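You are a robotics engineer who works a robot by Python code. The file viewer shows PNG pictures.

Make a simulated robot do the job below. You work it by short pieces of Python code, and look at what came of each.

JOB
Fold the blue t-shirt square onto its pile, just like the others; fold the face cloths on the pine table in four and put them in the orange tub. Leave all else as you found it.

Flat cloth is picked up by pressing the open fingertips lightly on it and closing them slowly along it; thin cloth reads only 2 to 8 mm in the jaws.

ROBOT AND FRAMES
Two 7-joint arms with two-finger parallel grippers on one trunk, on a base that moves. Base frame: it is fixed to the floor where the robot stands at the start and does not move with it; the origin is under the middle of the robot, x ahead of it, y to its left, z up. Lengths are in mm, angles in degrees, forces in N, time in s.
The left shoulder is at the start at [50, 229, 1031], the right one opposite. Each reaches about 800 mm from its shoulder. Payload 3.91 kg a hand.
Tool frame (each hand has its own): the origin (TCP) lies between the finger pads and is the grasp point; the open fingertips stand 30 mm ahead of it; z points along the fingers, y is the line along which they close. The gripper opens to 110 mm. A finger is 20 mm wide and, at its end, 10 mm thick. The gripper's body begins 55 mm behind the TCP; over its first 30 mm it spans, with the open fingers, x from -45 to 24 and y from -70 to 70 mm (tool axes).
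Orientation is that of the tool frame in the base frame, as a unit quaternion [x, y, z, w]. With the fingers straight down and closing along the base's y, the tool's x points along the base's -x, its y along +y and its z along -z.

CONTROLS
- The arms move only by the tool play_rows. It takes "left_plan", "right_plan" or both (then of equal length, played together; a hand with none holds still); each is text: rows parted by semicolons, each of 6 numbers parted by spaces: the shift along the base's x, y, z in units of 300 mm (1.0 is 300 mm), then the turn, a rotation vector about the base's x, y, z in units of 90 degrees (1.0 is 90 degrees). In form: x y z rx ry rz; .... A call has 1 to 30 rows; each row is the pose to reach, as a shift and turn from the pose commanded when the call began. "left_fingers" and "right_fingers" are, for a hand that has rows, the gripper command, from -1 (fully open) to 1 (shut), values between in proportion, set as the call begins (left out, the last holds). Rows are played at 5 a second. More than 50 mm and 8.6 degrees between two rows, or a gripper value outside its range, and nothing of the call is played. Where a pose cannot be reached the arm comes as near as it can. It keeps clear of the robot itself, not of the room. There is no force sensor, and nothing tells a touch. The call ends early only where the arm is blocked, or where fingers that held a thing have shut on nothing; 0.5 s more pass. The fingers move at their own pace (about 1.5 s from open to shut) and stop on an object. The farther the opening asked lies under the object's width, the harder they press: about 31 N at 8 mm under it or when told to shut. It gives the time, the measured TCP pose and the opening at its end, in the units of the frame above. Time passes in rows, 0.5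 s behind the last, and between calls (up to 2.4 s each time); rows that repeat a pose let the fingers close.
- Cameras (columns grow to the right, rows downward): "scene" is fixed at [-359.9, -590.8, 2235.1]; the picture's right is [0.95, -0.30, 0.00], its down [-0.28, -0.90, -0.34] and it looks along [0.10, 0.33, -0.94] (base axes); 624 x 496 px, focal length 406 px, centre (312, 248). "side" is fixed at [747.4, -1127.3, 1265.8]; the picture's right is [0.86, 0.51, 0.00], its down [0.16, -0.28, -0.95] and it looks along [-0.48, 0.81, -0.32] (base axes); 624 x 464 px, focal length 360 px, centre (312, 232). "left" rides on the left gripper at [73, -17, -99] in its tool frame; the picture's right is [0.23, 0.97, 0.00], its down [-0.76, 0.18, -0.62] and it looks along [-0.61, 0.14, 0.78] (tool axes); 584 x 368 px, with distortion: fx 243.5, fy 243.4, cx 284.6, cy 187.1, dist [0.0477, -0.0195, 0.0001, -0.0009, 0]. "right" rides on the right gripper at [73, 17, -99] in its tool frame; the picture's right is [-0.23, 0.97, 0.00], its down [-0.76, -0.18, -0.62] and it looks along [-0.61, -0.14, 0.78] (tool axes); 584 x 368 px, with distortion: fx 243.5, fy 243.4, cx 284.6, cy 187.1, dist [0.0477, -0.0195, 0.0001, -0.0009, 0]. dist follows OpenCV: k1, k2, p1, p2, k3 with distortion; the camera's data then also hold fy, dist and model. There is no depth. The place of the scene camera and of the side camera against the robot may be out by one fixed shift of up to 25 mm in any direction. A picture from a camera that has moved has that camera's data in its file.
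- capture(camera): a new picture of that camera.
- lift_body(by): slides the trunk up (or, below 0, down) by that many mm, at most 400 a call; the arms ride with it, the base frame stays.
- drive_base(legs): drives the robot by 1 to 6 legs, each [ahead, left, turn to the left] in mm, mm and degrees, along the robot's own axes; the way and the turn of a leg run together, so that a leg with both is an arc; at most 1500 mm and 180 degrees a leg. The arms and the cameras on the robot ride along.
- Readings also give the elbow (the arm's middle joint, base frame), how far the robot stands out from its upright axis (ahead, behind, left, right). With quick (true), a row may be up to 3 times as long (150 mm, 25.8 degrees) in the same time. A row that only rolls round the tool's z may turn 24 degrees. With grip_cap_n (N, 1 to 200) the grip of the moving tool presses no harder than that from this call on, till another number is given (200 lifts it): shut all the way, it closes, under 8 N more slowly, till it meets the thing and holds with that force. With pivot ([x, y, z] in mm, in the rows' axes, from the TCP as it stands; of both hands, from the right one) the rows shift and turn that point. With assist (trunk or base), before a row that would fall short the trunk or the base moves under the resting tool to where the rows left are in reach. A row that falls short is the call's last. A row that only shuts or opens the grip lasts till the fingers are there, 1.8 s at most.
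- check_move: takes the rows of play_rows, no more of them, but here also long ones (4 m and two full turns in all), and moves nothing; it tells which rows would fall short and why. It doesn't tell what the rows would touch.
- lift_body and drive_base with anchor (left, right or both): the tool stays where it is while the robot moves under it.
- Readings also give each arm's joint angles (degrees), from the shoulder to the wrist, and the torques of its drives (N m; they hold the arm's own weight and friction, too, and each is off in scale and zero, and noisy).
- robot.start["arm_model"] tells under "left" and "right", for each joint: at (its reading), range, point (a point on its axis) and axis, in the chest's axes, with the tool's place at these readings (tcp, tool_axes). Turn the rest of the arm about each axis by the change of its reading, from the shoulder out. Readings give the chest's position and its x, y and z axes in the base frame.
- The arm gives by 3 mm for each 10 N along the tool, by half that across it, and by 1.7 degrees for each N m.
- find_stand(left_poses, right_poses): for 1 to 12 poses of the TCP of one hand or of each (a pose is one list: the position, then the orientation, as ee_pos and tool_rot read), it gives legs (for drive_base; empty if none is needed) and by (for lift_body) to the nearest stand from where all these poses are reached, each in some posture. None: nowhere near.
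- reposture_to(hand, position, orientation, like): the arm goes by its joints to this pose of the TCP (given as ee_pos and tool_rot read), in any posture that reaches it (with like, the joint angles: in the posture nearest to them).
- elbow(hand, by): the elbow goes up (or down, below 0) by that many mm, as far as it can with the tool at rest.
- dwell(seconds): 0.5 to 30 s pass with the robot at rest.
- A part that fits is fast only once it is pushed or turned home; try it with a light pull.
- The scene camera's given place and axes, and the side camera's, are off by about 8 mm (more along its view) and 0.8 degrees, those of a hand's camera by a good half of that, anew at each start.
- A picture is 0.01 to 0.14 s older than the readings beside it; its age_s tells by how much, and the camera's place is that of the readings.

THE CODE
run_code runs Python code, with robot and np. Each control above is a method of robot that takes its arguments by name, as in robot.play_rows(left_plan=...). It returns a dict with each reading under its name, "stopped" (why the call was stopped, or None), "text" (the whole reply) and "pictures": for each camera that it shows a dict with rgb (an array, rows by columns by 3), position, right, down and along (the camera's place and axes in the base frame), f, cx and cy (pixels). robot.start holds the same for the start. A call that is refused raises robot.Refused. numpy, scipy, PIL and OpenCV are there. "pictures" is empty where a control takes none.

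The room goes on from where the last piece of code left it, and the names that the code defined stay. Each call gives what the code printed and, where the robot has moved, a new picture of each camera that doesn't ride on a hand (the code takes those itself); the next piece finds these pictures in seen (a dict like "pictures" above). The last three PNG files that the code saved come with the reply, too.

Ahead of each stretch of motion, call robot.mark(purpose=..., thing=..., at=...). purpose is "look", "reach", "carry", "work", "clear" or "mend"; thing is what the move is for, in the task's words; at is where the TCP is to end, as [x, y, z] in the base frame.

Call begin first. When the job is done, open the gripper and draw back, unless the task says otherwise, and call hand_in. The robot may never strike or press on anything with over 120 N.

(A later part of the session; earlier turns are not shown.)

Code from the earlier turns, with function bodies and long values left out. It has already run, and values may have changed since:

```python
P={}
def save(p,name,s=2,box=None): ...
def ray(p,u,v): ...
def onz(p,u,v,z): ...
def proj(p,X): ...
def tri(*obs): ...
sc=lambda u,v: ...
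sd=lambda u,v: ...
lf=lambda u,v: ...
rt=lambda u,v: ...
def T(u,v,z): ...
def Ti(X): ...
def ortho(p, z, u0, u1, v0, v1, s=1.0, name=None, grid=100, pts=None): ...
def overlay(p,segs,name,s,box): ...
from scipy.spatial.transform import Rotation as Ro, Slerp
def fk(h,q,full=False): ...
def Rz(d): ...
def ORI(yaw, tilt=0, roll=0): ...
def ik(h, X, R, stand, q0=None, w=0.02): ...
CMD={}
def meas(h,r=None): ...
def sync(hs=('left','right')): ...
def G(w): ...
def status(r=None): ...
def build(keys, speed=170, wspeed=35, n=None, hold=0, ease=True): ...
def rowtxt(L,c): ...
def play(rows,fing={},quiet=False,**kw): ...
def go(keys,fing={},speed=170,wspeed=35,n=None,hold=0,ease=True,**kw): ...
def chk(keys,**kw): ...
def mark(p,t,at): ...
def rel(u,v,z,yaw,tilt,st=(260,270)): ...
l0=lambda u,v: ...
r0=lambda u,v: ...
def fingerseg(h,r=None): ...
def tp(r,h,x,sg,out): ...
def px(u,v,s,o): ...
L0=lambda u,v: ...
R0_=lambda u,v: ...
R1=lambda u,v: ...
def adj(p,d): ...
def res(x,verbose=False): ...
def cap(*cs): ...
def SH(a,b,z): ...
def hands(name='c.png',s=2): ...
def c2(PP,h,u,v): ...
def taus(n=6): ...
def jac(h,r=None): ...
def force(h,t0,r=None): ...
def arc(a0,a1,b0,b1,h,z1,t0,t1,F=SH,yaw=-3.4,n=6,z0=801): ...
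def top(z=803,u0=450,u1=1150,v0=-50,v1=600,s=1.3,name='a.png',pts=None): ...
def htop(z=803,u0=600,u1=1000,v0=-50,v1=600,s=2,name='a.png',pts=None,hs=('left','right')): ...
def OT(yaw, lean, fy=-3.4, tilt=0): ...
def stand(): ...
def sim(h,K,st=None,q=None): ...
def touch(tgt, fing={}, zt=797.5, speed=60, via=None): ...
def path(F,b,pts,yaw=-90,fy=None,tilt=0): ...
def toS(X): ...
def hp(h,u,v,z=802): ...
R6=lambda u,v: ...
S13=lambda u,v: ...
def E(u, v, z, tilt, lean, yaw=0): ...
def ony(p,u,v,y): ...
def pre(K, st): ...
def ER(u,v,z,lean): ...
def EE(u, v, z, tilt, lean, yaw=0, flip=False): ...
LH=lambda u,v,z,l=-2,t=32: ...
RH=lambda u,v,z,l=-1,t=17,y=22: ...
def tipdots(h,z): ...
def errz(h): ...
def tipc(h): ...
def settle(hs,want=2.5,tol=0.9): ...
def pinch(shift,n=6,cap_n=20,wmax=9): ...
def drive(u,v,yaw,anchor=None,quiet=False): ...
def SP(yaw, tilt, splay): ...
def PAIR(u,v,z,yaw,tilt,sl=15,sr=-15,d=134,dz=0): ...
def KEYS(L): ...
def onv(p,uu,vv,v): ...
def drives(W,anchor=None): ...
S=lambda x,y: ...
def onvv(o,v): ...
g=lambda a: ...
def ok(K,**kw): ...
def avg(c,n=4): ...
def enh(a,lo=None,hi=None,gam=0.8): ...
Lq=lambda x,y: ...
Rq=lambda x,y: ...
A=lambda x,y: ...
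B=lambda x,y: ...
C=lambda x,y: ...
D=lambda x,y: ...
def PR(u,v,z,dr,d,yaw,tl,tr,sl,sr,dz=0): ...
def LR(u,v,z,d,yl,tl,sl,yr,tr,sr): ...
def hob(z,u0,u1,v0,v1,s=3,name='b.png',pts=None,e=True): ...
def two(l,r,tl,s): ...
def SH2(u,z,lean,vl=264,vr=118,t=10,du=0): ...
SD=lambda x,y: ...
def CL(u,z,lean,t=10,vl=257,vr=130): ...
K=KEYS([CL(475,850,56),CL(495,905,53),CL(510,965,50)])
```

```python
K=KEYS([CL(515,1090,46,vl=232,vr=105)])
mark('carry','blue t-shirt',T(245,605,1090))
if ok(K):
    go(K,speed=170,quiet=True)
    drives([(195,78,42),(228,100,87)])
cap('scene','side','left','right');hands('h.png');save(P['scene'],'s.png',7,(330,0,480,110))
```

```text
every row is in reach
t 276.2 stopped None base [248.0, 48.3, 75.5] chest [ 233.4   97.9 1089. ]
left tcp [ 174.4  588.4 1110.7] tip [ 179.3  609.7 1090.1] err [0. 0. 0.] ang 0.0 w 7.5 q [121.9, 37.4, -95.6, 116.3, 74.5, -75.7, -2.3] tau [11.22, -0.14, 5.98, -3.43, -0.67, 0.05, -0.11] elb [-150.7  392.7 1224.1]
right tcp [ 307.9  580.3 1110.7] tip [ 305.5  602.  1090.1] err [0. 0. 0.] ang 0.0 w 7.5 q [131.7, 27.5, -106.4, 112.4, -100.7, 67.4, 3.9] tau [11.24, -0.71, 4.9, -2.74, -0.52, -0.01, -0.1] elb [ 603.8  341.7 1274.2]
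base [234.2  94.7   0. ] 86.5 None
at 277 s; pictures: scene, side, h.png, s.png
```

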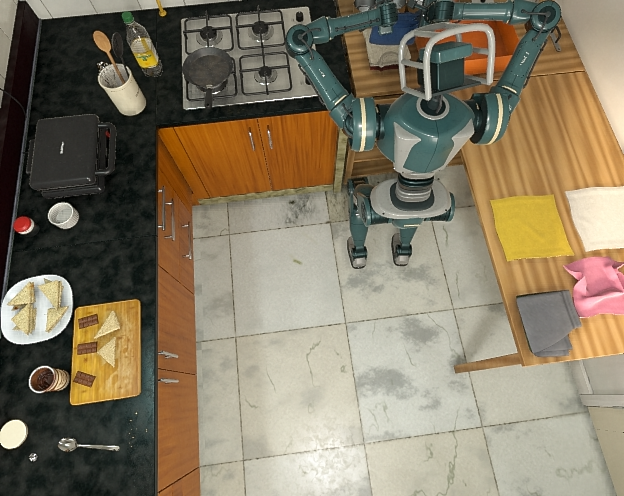

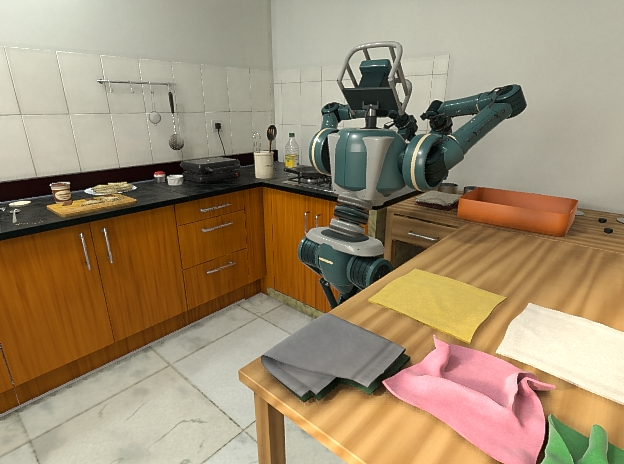

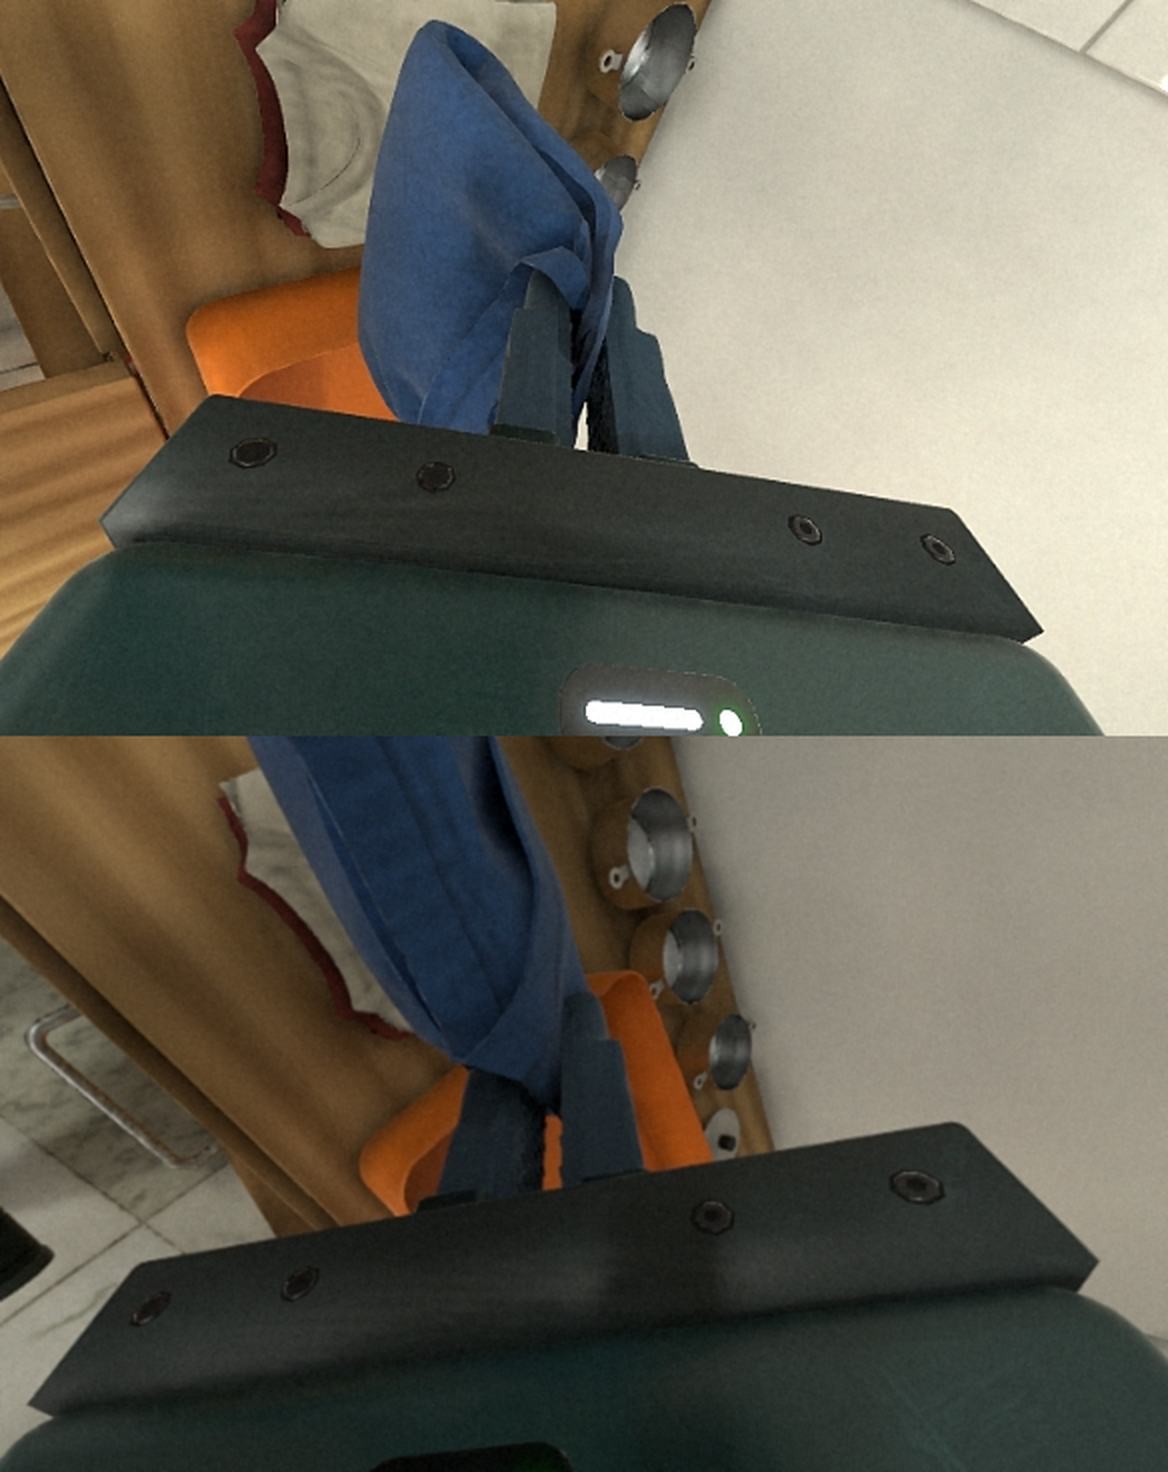

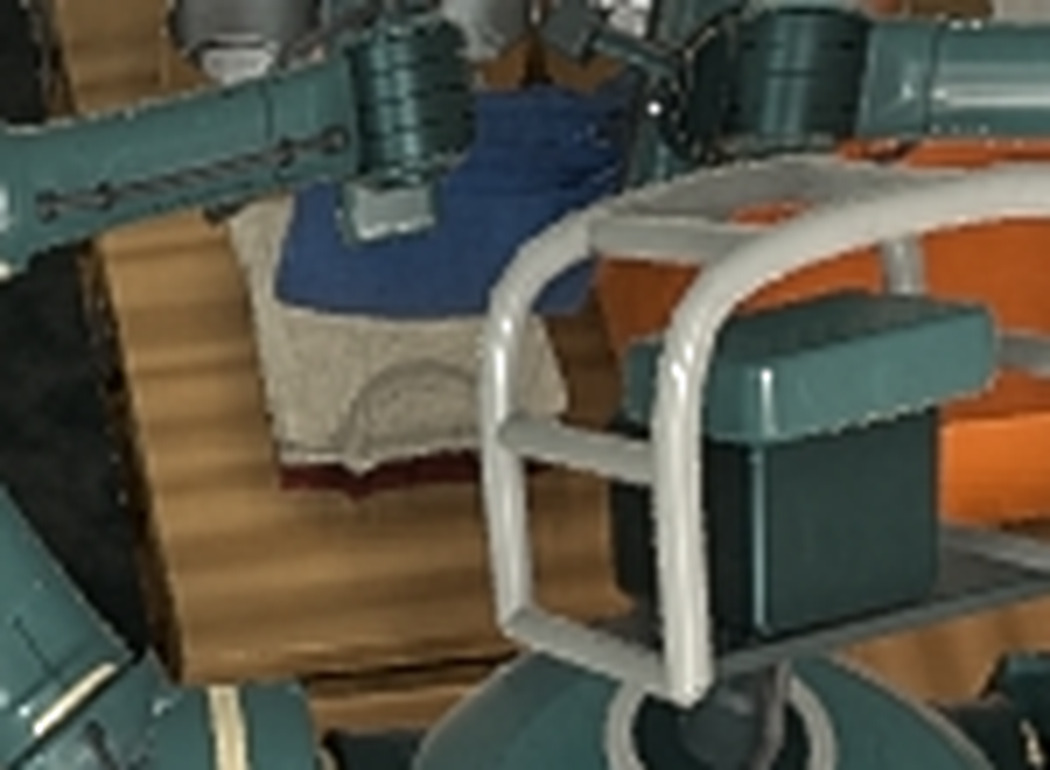

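```python
for c in('left','right'): avg(c,2)
hob(822,120,440,560,930,2.2,e=False)
for n,a,b in [('L tip cream',(270,22),(246,868)),('R tip cream',(280,207),(352,1008))]:
    X,e=tri(c2(P,'left',*a),c2(P,'right',*b));print(n,Ti(X),e)
def PL(v,z,lean,u=266,yaw=90,t=10,d=127):
    n=np.array([-np.sin(np.radians(yaw)),np.cos(np.radians(yaw))])
    return {'left':(T(u+n[0]*d/2,v+n[1]*d/2,z),SP(yaw-90,t,-lean)),'right':(T(u-n[0]*d/2,v-n[1]*d/2,z),SP(yaw-90,-t,-lean))}
L=[PL(760,1040,50),PL(815,985,54),PL(800,950,55),PL(745,895,55),PL(690,848,55)]
K=KEYS(L)
for h in K: sim(h,K[h])
ok(K)
for h in K:
    p,R=K[h][-1];x=p-30*R[:,2]
    print(h,'cam',Ti(x+R@np.array([73,17 if h=='right' else -17,-99])),[Ti(x+R@np.array([a,b,c])) for a in(-45,24) for b in(-70,70) for c in(-55,)])
```

```text
L tip cream [215.5 629.9 816.6] [5.8, 5.8]
R tip cream [313.7 619.7 840.8] [0.6, 0.6]
left [ 202.5  760.  1040. ] [ 110.   24. -102.   87.   63.  -62.   -8.] 0.0 0.0 [ -83.1  442.4 1186.2]
left [202.5 815.  985. ] [ 103.   20. -106.   76.   53.  -53.   -6.] 0.0 0.0 [ -59.6  459.1 1148.7]
left [202.5 800.  950. ] [ 100.   21. -107.   81.   45.  -54.    1.] 0.0 0.0 [ -67.1  459.9 1133.5]
left [202.5 745.  895. ] [  95.   25. -109.   94.   34.  -60.   13.] 0.0 0.0 [ -86.1  457.3 1107. ]
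left [202.5 690.  848. ] [  90.   26. -111.  104.   24.  -67.   22.] 0.0 0.0 [ -94.5  454.9 1080.5]
right [ 329.5  760.  1040. ] [ 117.   22. -113.   84. -109.   50.  -13.] 0.0 0.0 [ 578.3  394.3 1214.6]
right [329.5 815.  985. ] [ 108.   16. -115.   72. -118.   42.  -10.] 0.0 0.0 [ 551.4  420.2 1172.7]
right [329.5 800.  950. ] [ 105.   18. -116.   78. -129.   42.   -1.] 0.0 0.0 [ 561.8  421.2 1156.1]
right [329.5 745.  895. ] [ 100.   23. -116.   92. -144.   49.   13.] 0.0 0.0 [ 588.2  416.  1129.8]
right [329.5 690.  848. ] [  95.   26. -117.  103. -156.   57.   22.] 0.0 0.0 [ 604.   411.3 1102.4]
every row is in reach
left cam [120.2 574.6 894.5] [array([248.3, 580.2, 847.4]), array([228.4, 660.5, 960.3]), array([180.4, 580.2, 835.4]), array([160.4, 660.5, 948.3])]
right cam [272.9 594.1 947.3] [array([372.3, 580.2, 831.7]), array([392.2, 660.5, 944.7]), array([304.4, 580.2, 843.7]), array([324.3, 660.5, 956.7])]
at 281 s; pictures: scene, side, b.png
```

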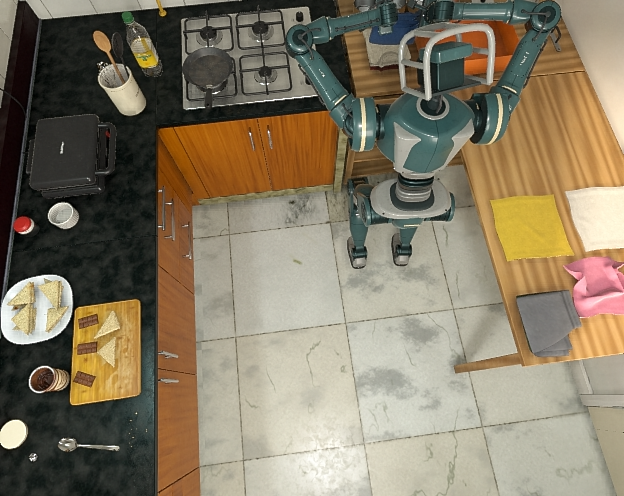

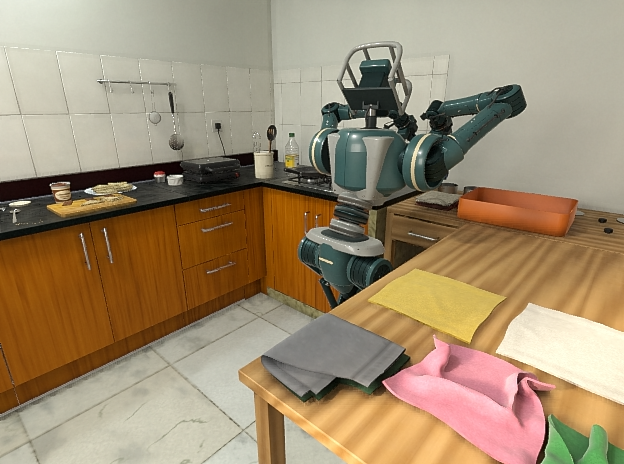

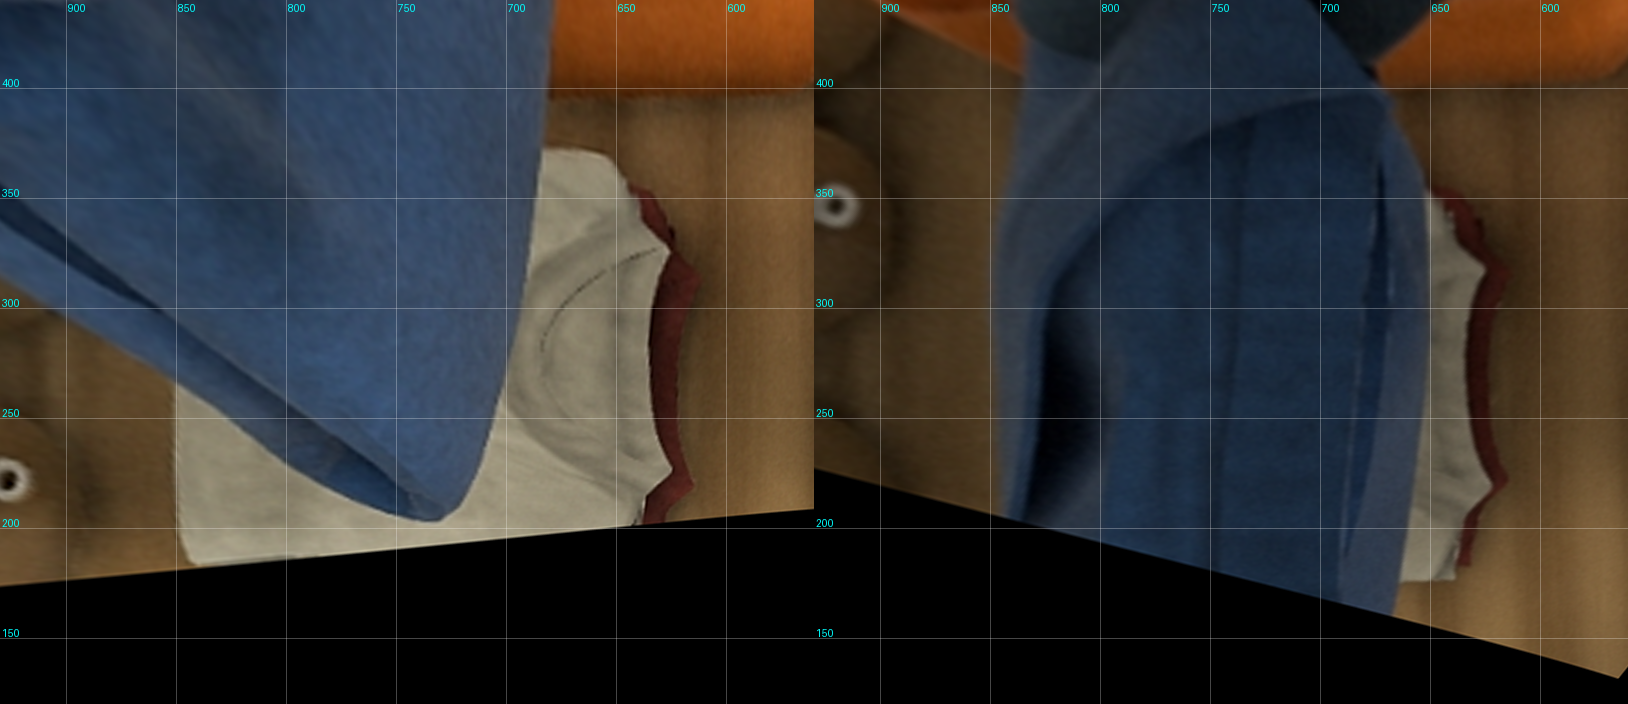

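```python
U0=268
L=[PL(760,1040,50,U0),PL(810,992,54,U0),PL(800,972,55,U0),PL(762,942,55,U0),PL(715,895,55,U0),PL(685,858,55,U0)]
K=KEYS(L)
mark('carry','blue t-shirt',T(U0,685,858))
if ok(K): go(K,speed=120)
cap('scene','side','left','right');hands('h.png');save(P['side'],'d.png',12,(400,160,490,230));ortho(P['scene'],845,120,440,560,930,2.6,'a.png',50)
```

```text
every row is in reach
t 285.9 stopped None base [248.1, 48.4, 75.5] chest [ 233.6   98.2 1088.9]
left tcp [201.6 660.4 875.4] tip [204.6 685.  858.6] err [ 0.1 -0.   0.5] ang 0.4 w 7.1 q [91.9, 26.0, -112.1, 106.1, 25.2, -68.1, 23.5] tau [12.94, 0.33, 6.34, -0.71, -0.68, -0.38, -0.16] elb [ -93.8  455.6 1091.2]
right tcp [334.3 660.4 874.8] tip [331.3 684.9 857.7] err [-0.2  0.  -0.1] ang 0.3 w 7.5 q [97.3, 26.6, -118.8, 105.3, -154.3, 57.0, 23.3] tau [13.77, -0.62, 5.16, 0.76, -0.64, 0.33, 0.0] elb [ 605.8  410.2 1116.1]
at 286 s; pictures: scene, side, h.png, d.png, a.png
```

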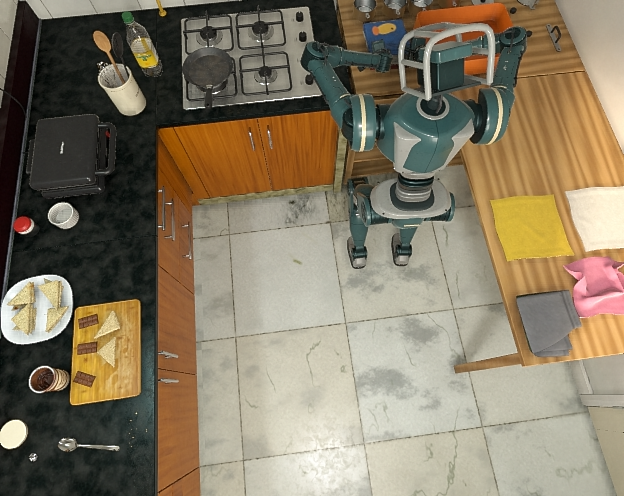

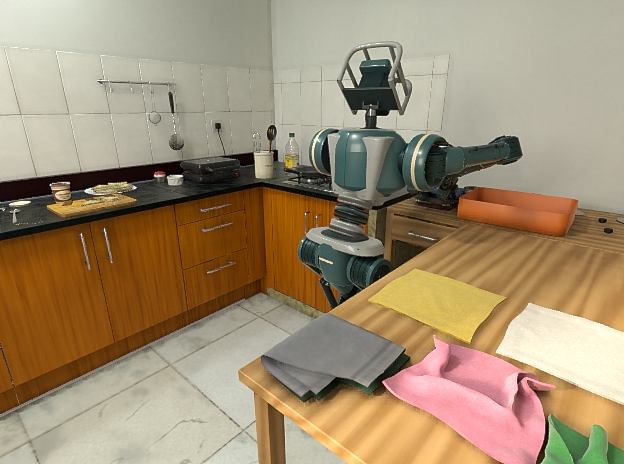

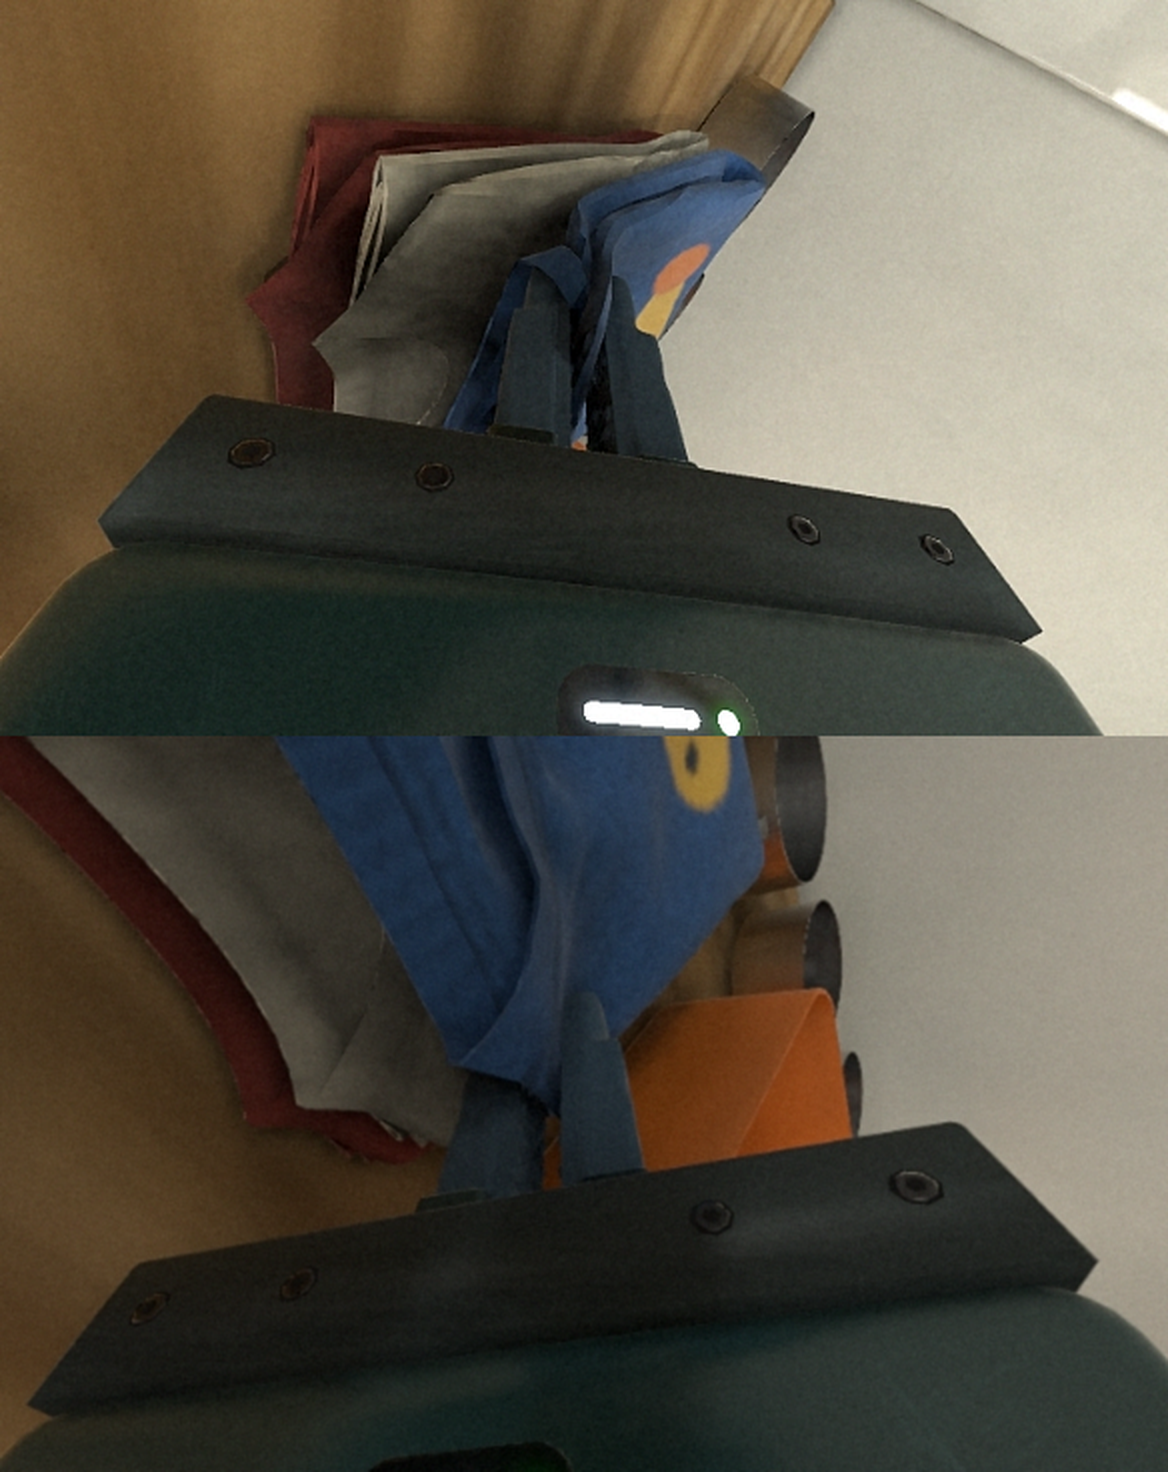

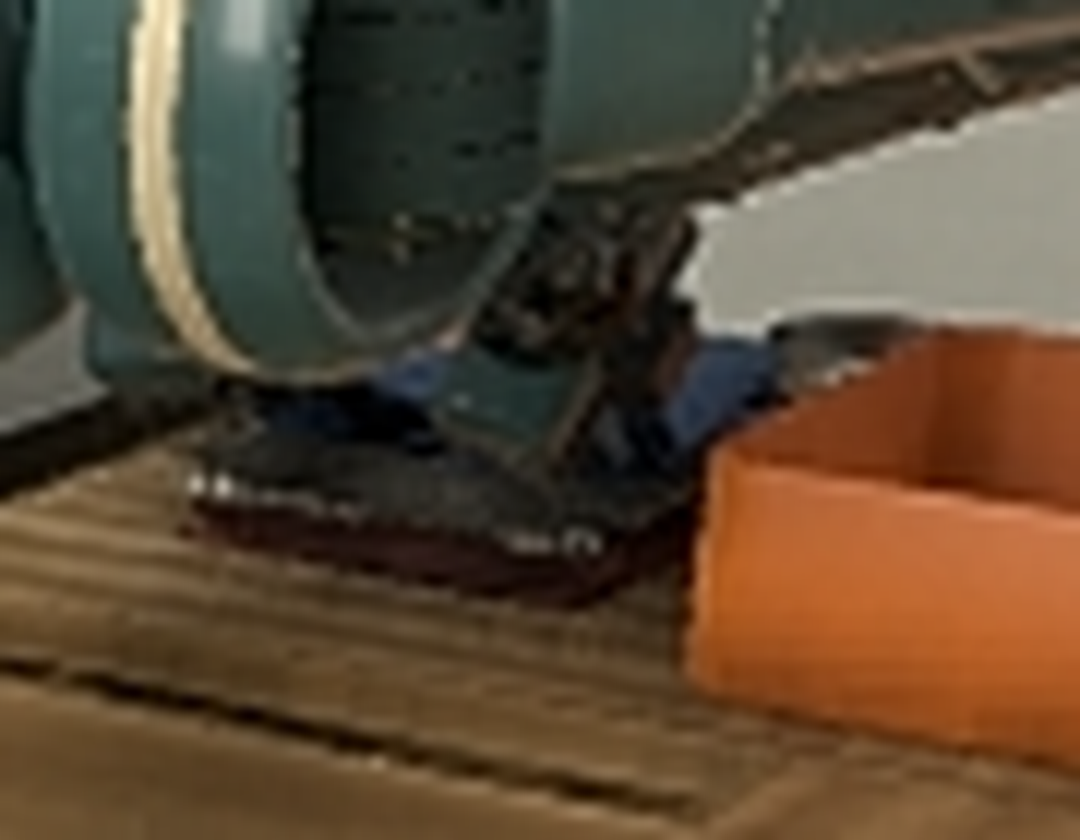

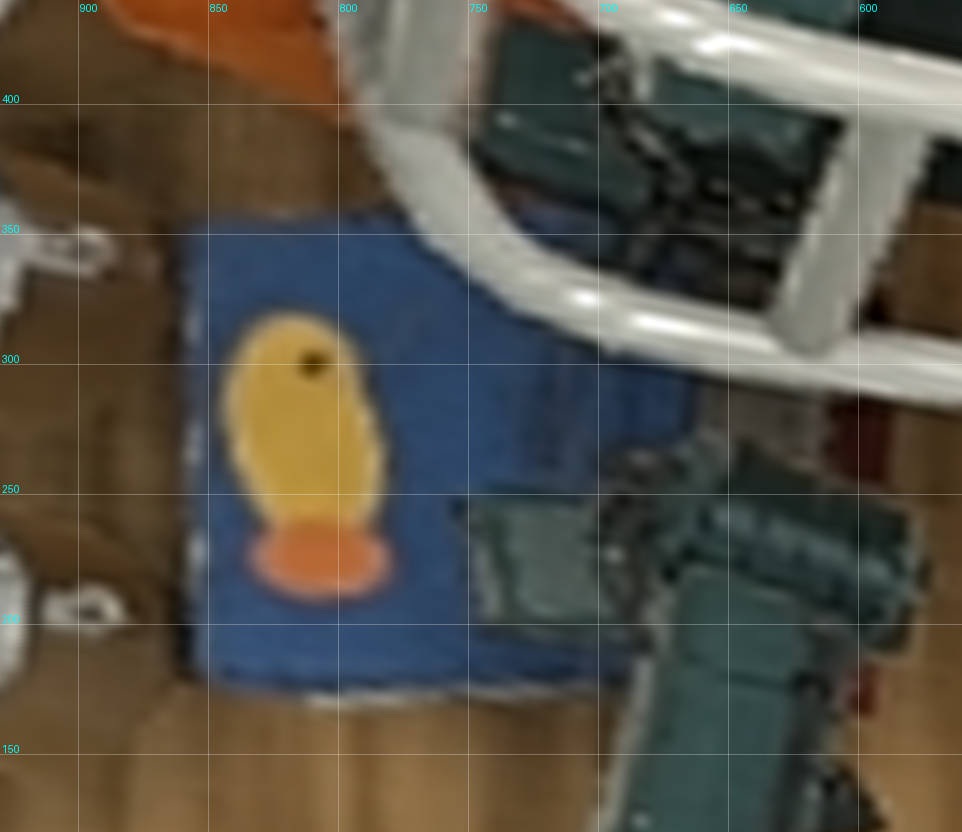

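```python
mark('clear','blue t-shirt',T(U0,600,890))
go(KEYS([PL(686,868,55,U0)]),{'left':30,'right':30},n=3,ease=False,quiet=True)
K=KEYS([PL(650,872,55,U0),PL(605,890,52,U0)])
if ok(K): go(K,speed=110)
cap('scene','side','left','right');hands('h.png');save(P['side'],'d.png',12,(400,160,490,230))
```

```text
every row is in reach
t 289.1 stopped None base [248.1, 48.4, 75.5] chest [ 233.5   98.1 1088.6]
left tcp [200.8 581.5 908. ] tip [204.1 605.1 889.8] err [-0.5  0.1 -0.2] ang 0.0 w 30.3 q [96.1, 28.5, -109.6, 123.0, 31.5, -79.9, 26.1] tau [12.04, 0.52, 6.1, -0.8, -0.68, -0.25, -0.27] elb [-105.8  450.1 1112. ]
right tcp [334.5 581.3 908.1] tip [331.3 605.  890. ] err [-0.2 -0.  -0.1] ang 0.1 w 30.6 q [103.0, 31.6, -117.3, 123.6, -149.5, 67.4, 25.1] tau [12.51, -1.12, 5.35, 0.2, -0.49, 0.38, 0.11] elb [ 628.5  393.2 1140.9]
at 289 s; pictures: scene, side, h.png, d.png
```

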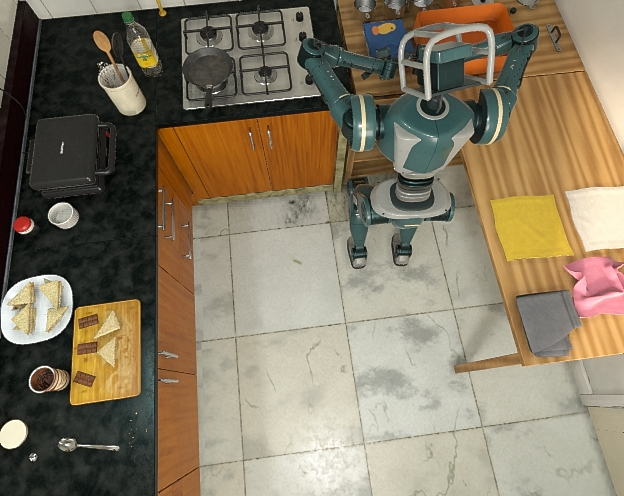

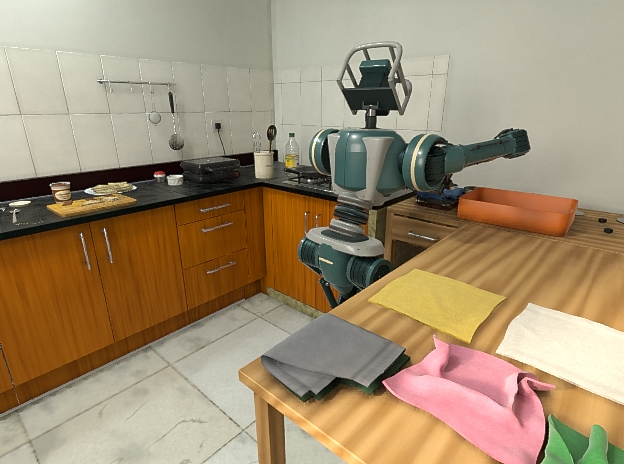

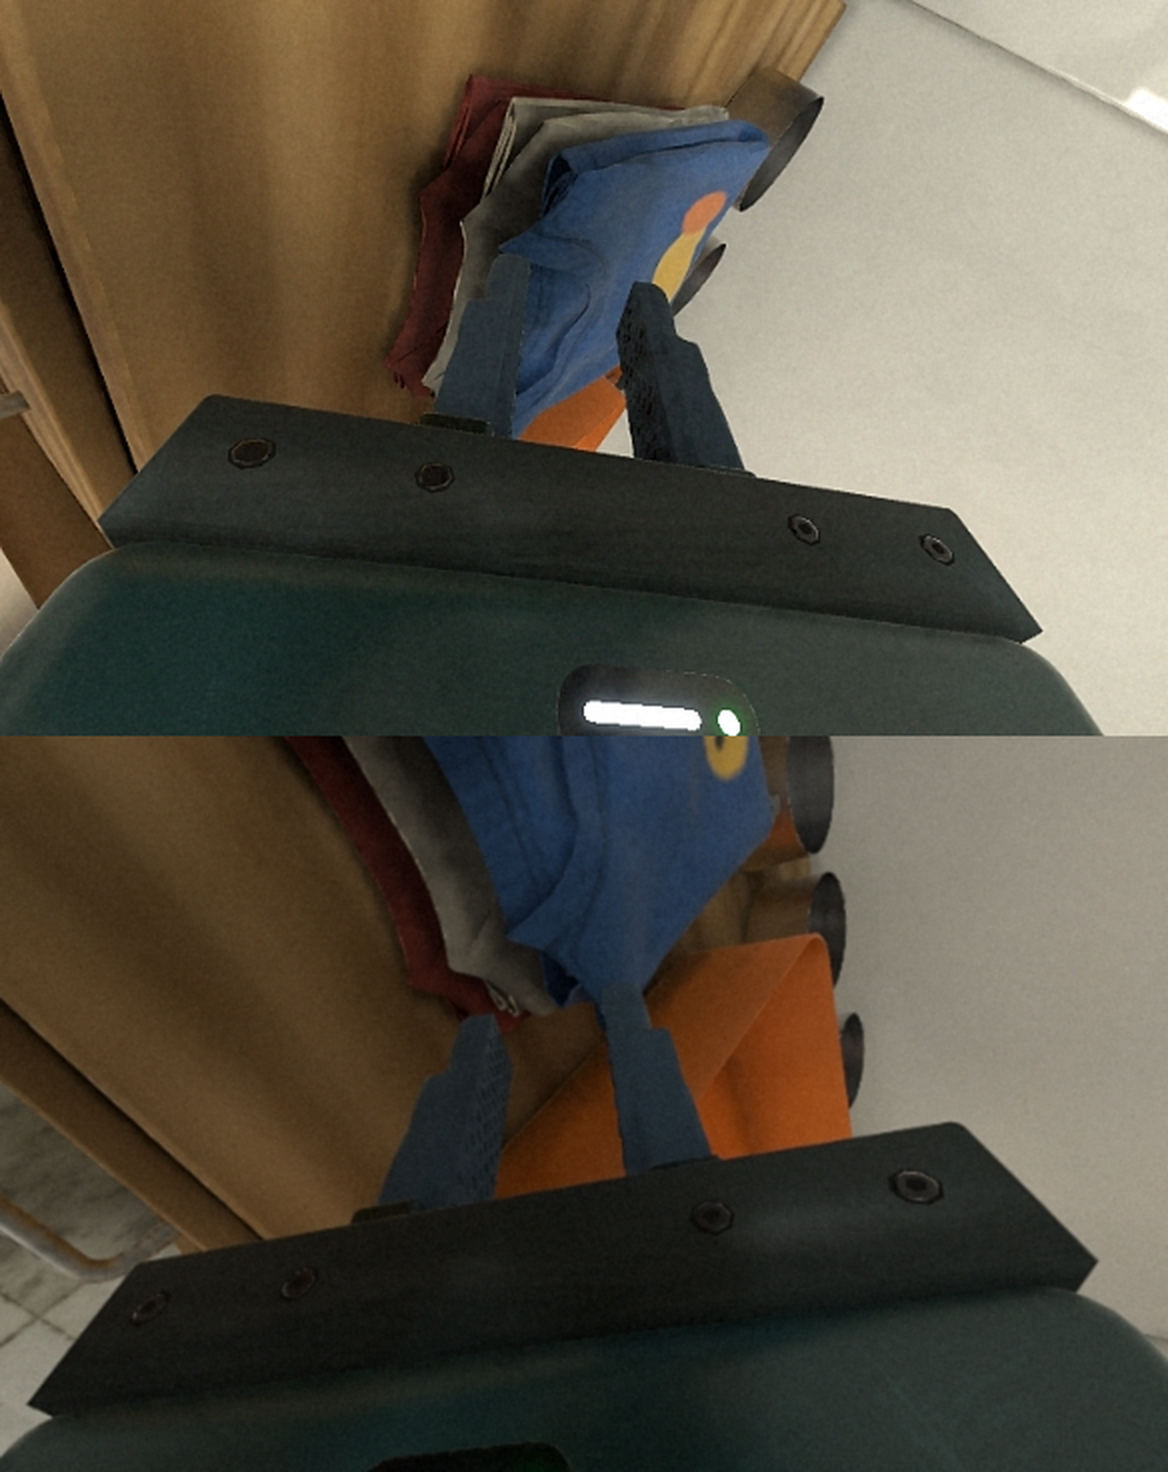

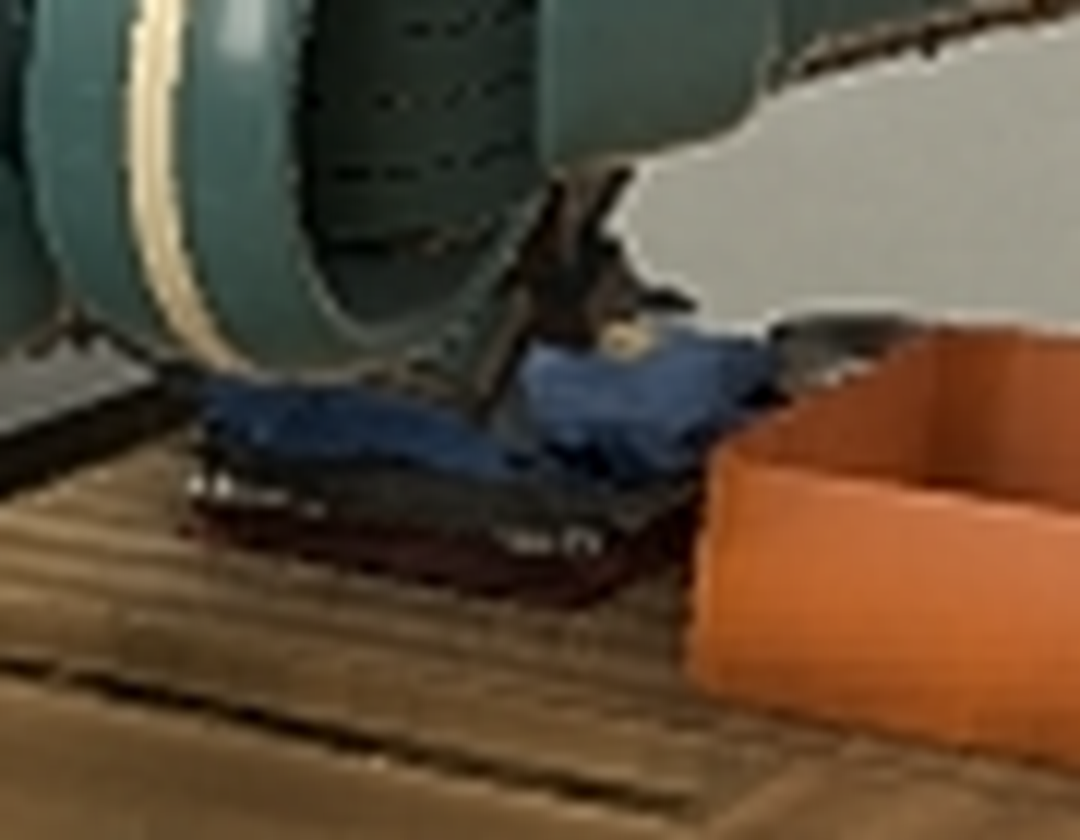

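```python
PP2=dict(P)
for c in('left','right'): avg(c,4)
g=lambda a,p=0.55:(255*(np.asarray(a)/255.)**p).clip(0,255)
save(g(P['left']['rgb']),'a.png',6.5,(195,25,395,215));save(g(P['right']['rgb']),'b.png',6.5,(150,0,390,160))
ortho(P['scene'],845,120,440,560,930,2.6,'c.png',50)
X,e=tri(c2(P,'right',508,937),(P['side'],*px(500,470,12,(400,160))));print(Ti(X),e)
for z in(835,845,855): print(z,Ti(hp('left',499,249,z)),Ti(hp('right',508,937,z)))
for z in(815,825): print('cream',z,Ti(hp('left',462,222,z)),Ti(hp('right',450,972,z)))
```

```text
[310.9 636.2 849.3] [0.0, 0.0]
835 [231.5 635.  835. ] [314.  647.8 835. ]
845 [221.1 621.3 845. ] [311.9 639.8 845. ]
855 [210.8 607.6 855. ] [309.8 631.7 855. ]
cream 815 [231.4 632.3 815. ] [317.6 628.7 815. ]
cream 825 [222.6 621.  825. ] [315.5 622.6 825. ]
at 289 s; pictures: a.png, b.png, c.png
```

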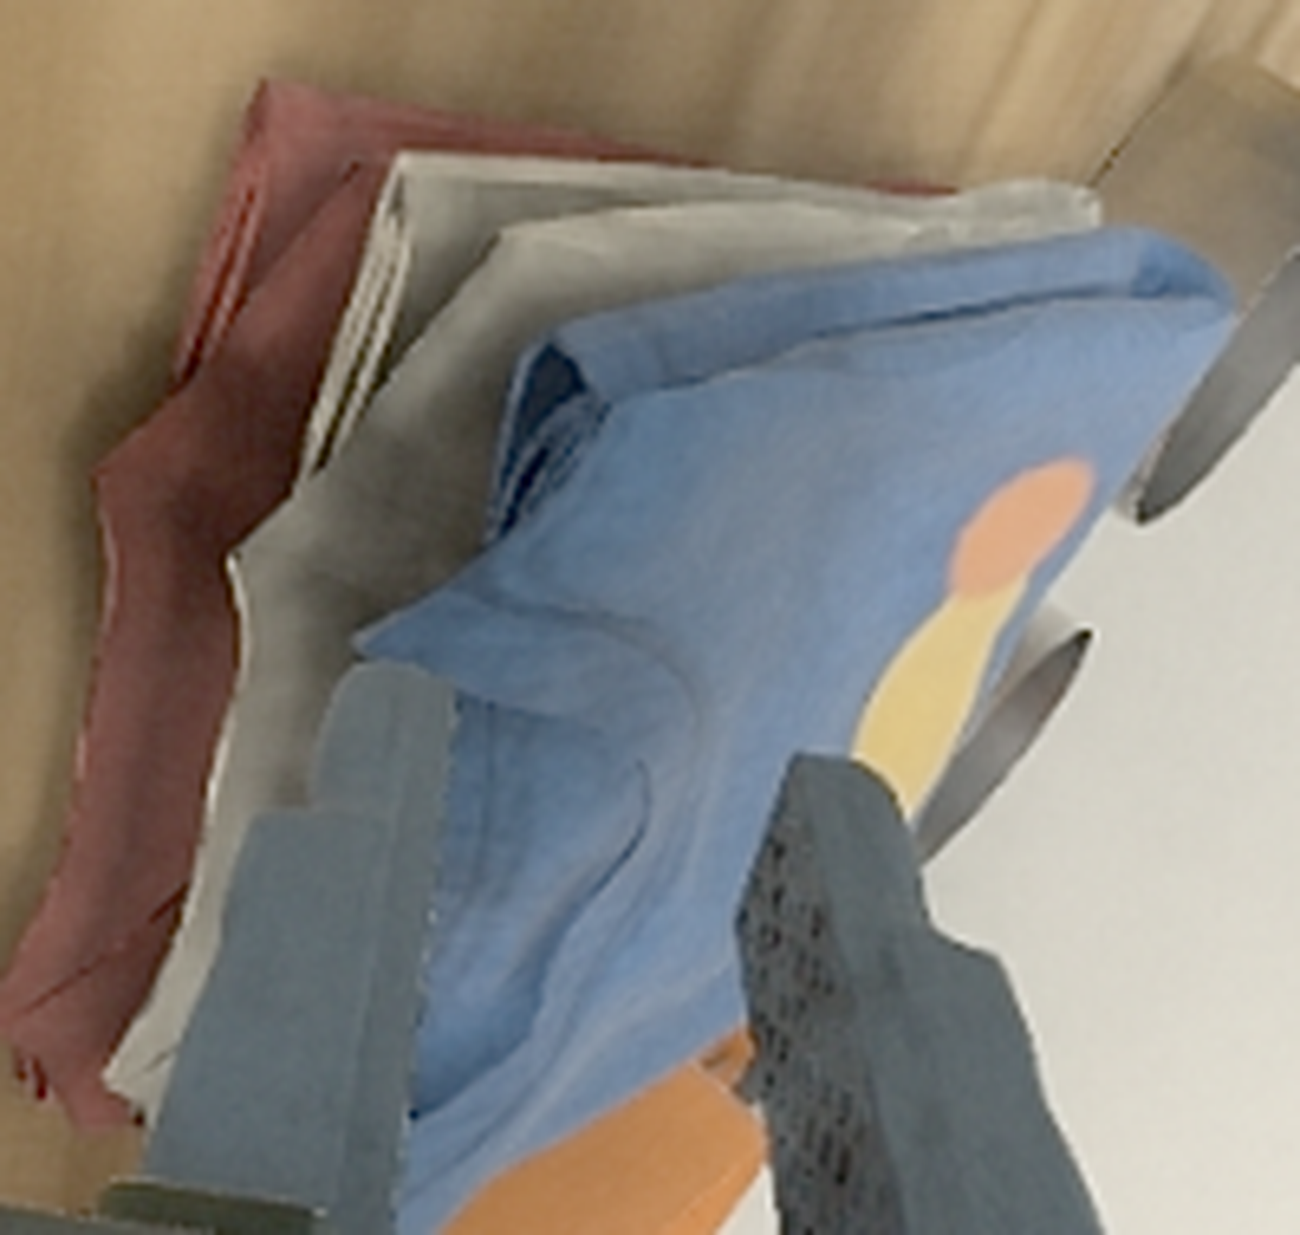

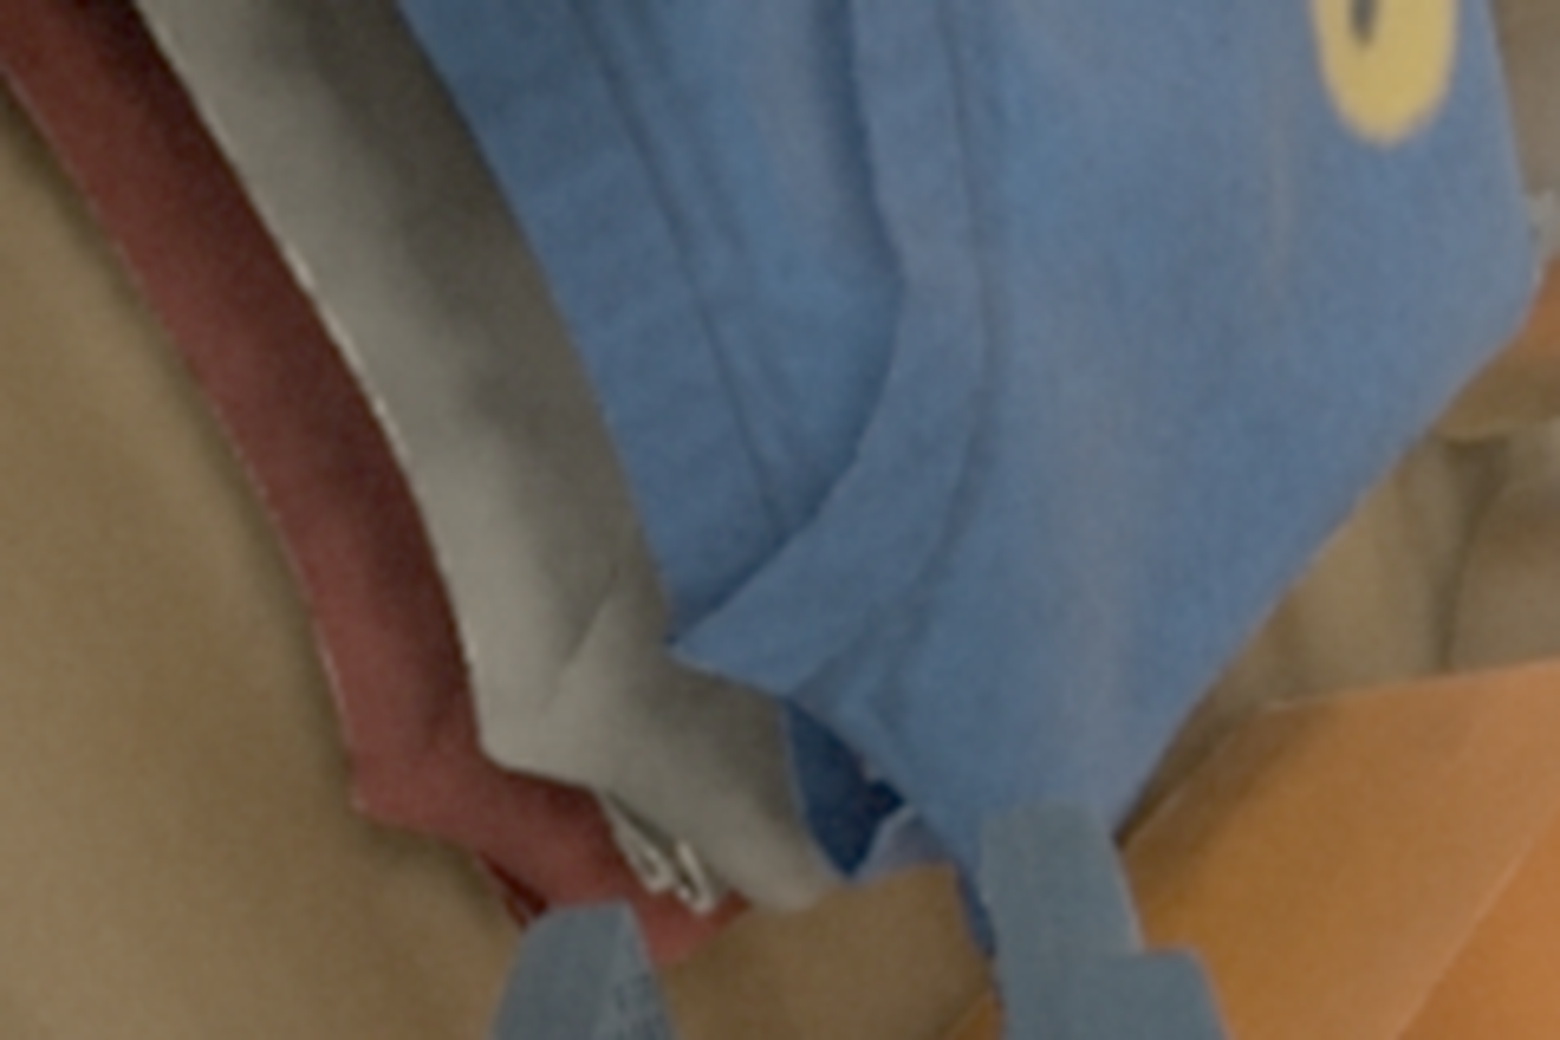

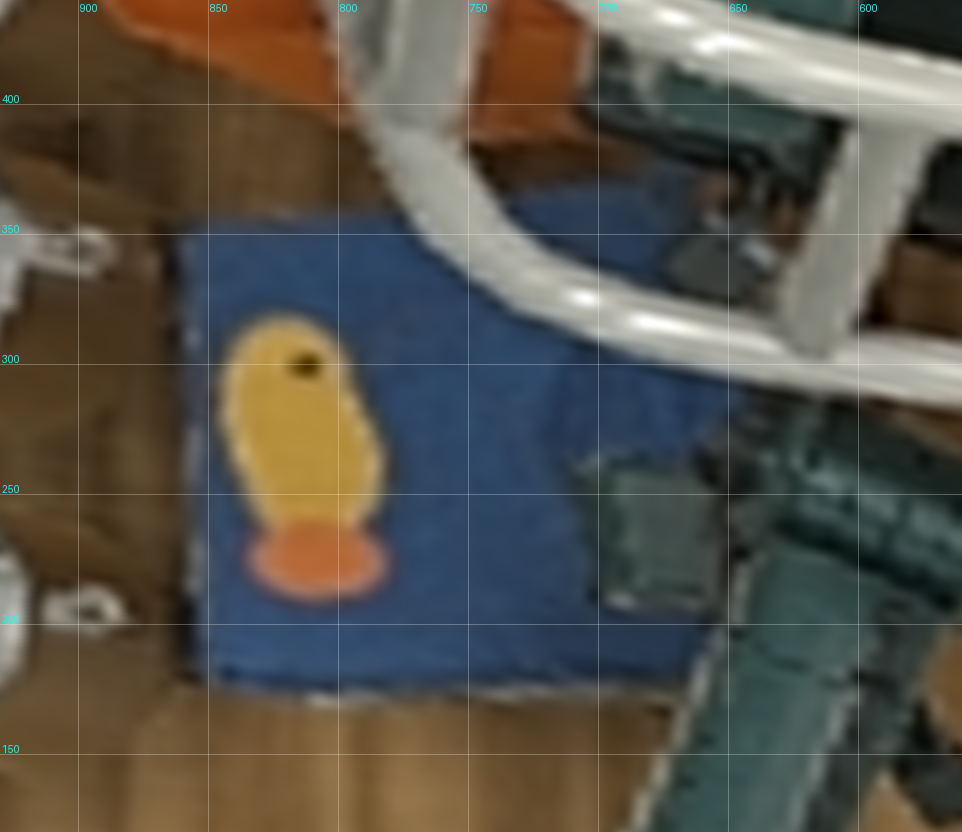

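```python
stA=(345,-80,0,1089)
Y={'left':[(T(654,-95,885),SP(-90,8,0))],'right':[(T(654,-245,885),SP(-90,-8,0))]}
K={h:pre(Y[h],stA) for h in Y}
K={h:[((tipc(h)+K[h][0][0])/2+[0,0,25],Slerp([0,1],Ro.from_matrix([CMD[h][1],K[h][0][1]]))(.5).as_matrix())]+K[h] for h in K}
for h in K: sim(h,K[h])
mark('reach','yellow face cloth',T(654,-170,885))
if ok(K):
    go(K,{'left':44,'right':44},speed=190,wspeed=40,quiet=True)
    drives([(262,10,25),(345,-80,0)])
cap('scene','side','left','right');hands('h.png');ortho(P['scene'],845,120,440,560,930,2.6,'c.png',50)
hob(800,480,830,-340,0,2.2,e=False,pts=tipdots('left',0)+tipdots('right',0))
```

```text
left [235.9 505.3 912.5] [100.  26. -95. 125.  69. -82.  16.] 0.0 0.0 [ -92.6  452.2 1135. ]
left [267.3 405.6 885. ] [ 93.  19. -90. 121.  91. -82.  11.] 0.0 0.0 [ -58.3  465.1 1103.6]
right [374.3 500.7 912.5] [ 112.   46. -109.  134. -107.   67.    3.] 0.0 0.0 [ 689.3  333.7 1168.3]
right [417.1 396.5 885. ] [ 111.   58. -109.  137.  -82.   73.  -13.] 0.0 0.0 [ 726.6  291.3 1146.6]
every row is in reach
t 295.9 stopped None base [318.9, -144.5, -11.8] chest [ 340.9  -78.  1088.7]
left tcp [649.6 -92.6 914.8] tip [649.6 -96.8 885.1] err [0. 0. 0.] ang 0.0 w 44.2 q [95.4, 19.5, -92.0, 121.0, 92.5, -79.4, 11.6] tau [11.0, 1.17, 6.16, -0.83, -0.06, 0.12, -0.21] elb [ 692.6  230.5 1115.8]
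right tcp [ 647.8 -251.   915.1] tip [ 648.  -246.9  885.4] err [0. 0. 0.] ang 0.0 w 43.5 q [117.8, 55.7, -116.7, 137.0, -80.0, 69.1, -13.8] tau [8.88, -3.54, 4.05, -0.51, 0.09, 0.08, 0.13] elb [ 556.4 -556.  1169. ]
base [340.6 -81.    0. ] -0.8000000000000007 None
at 296 s; pictures: scene, side, h.png, c.png, b.png
```

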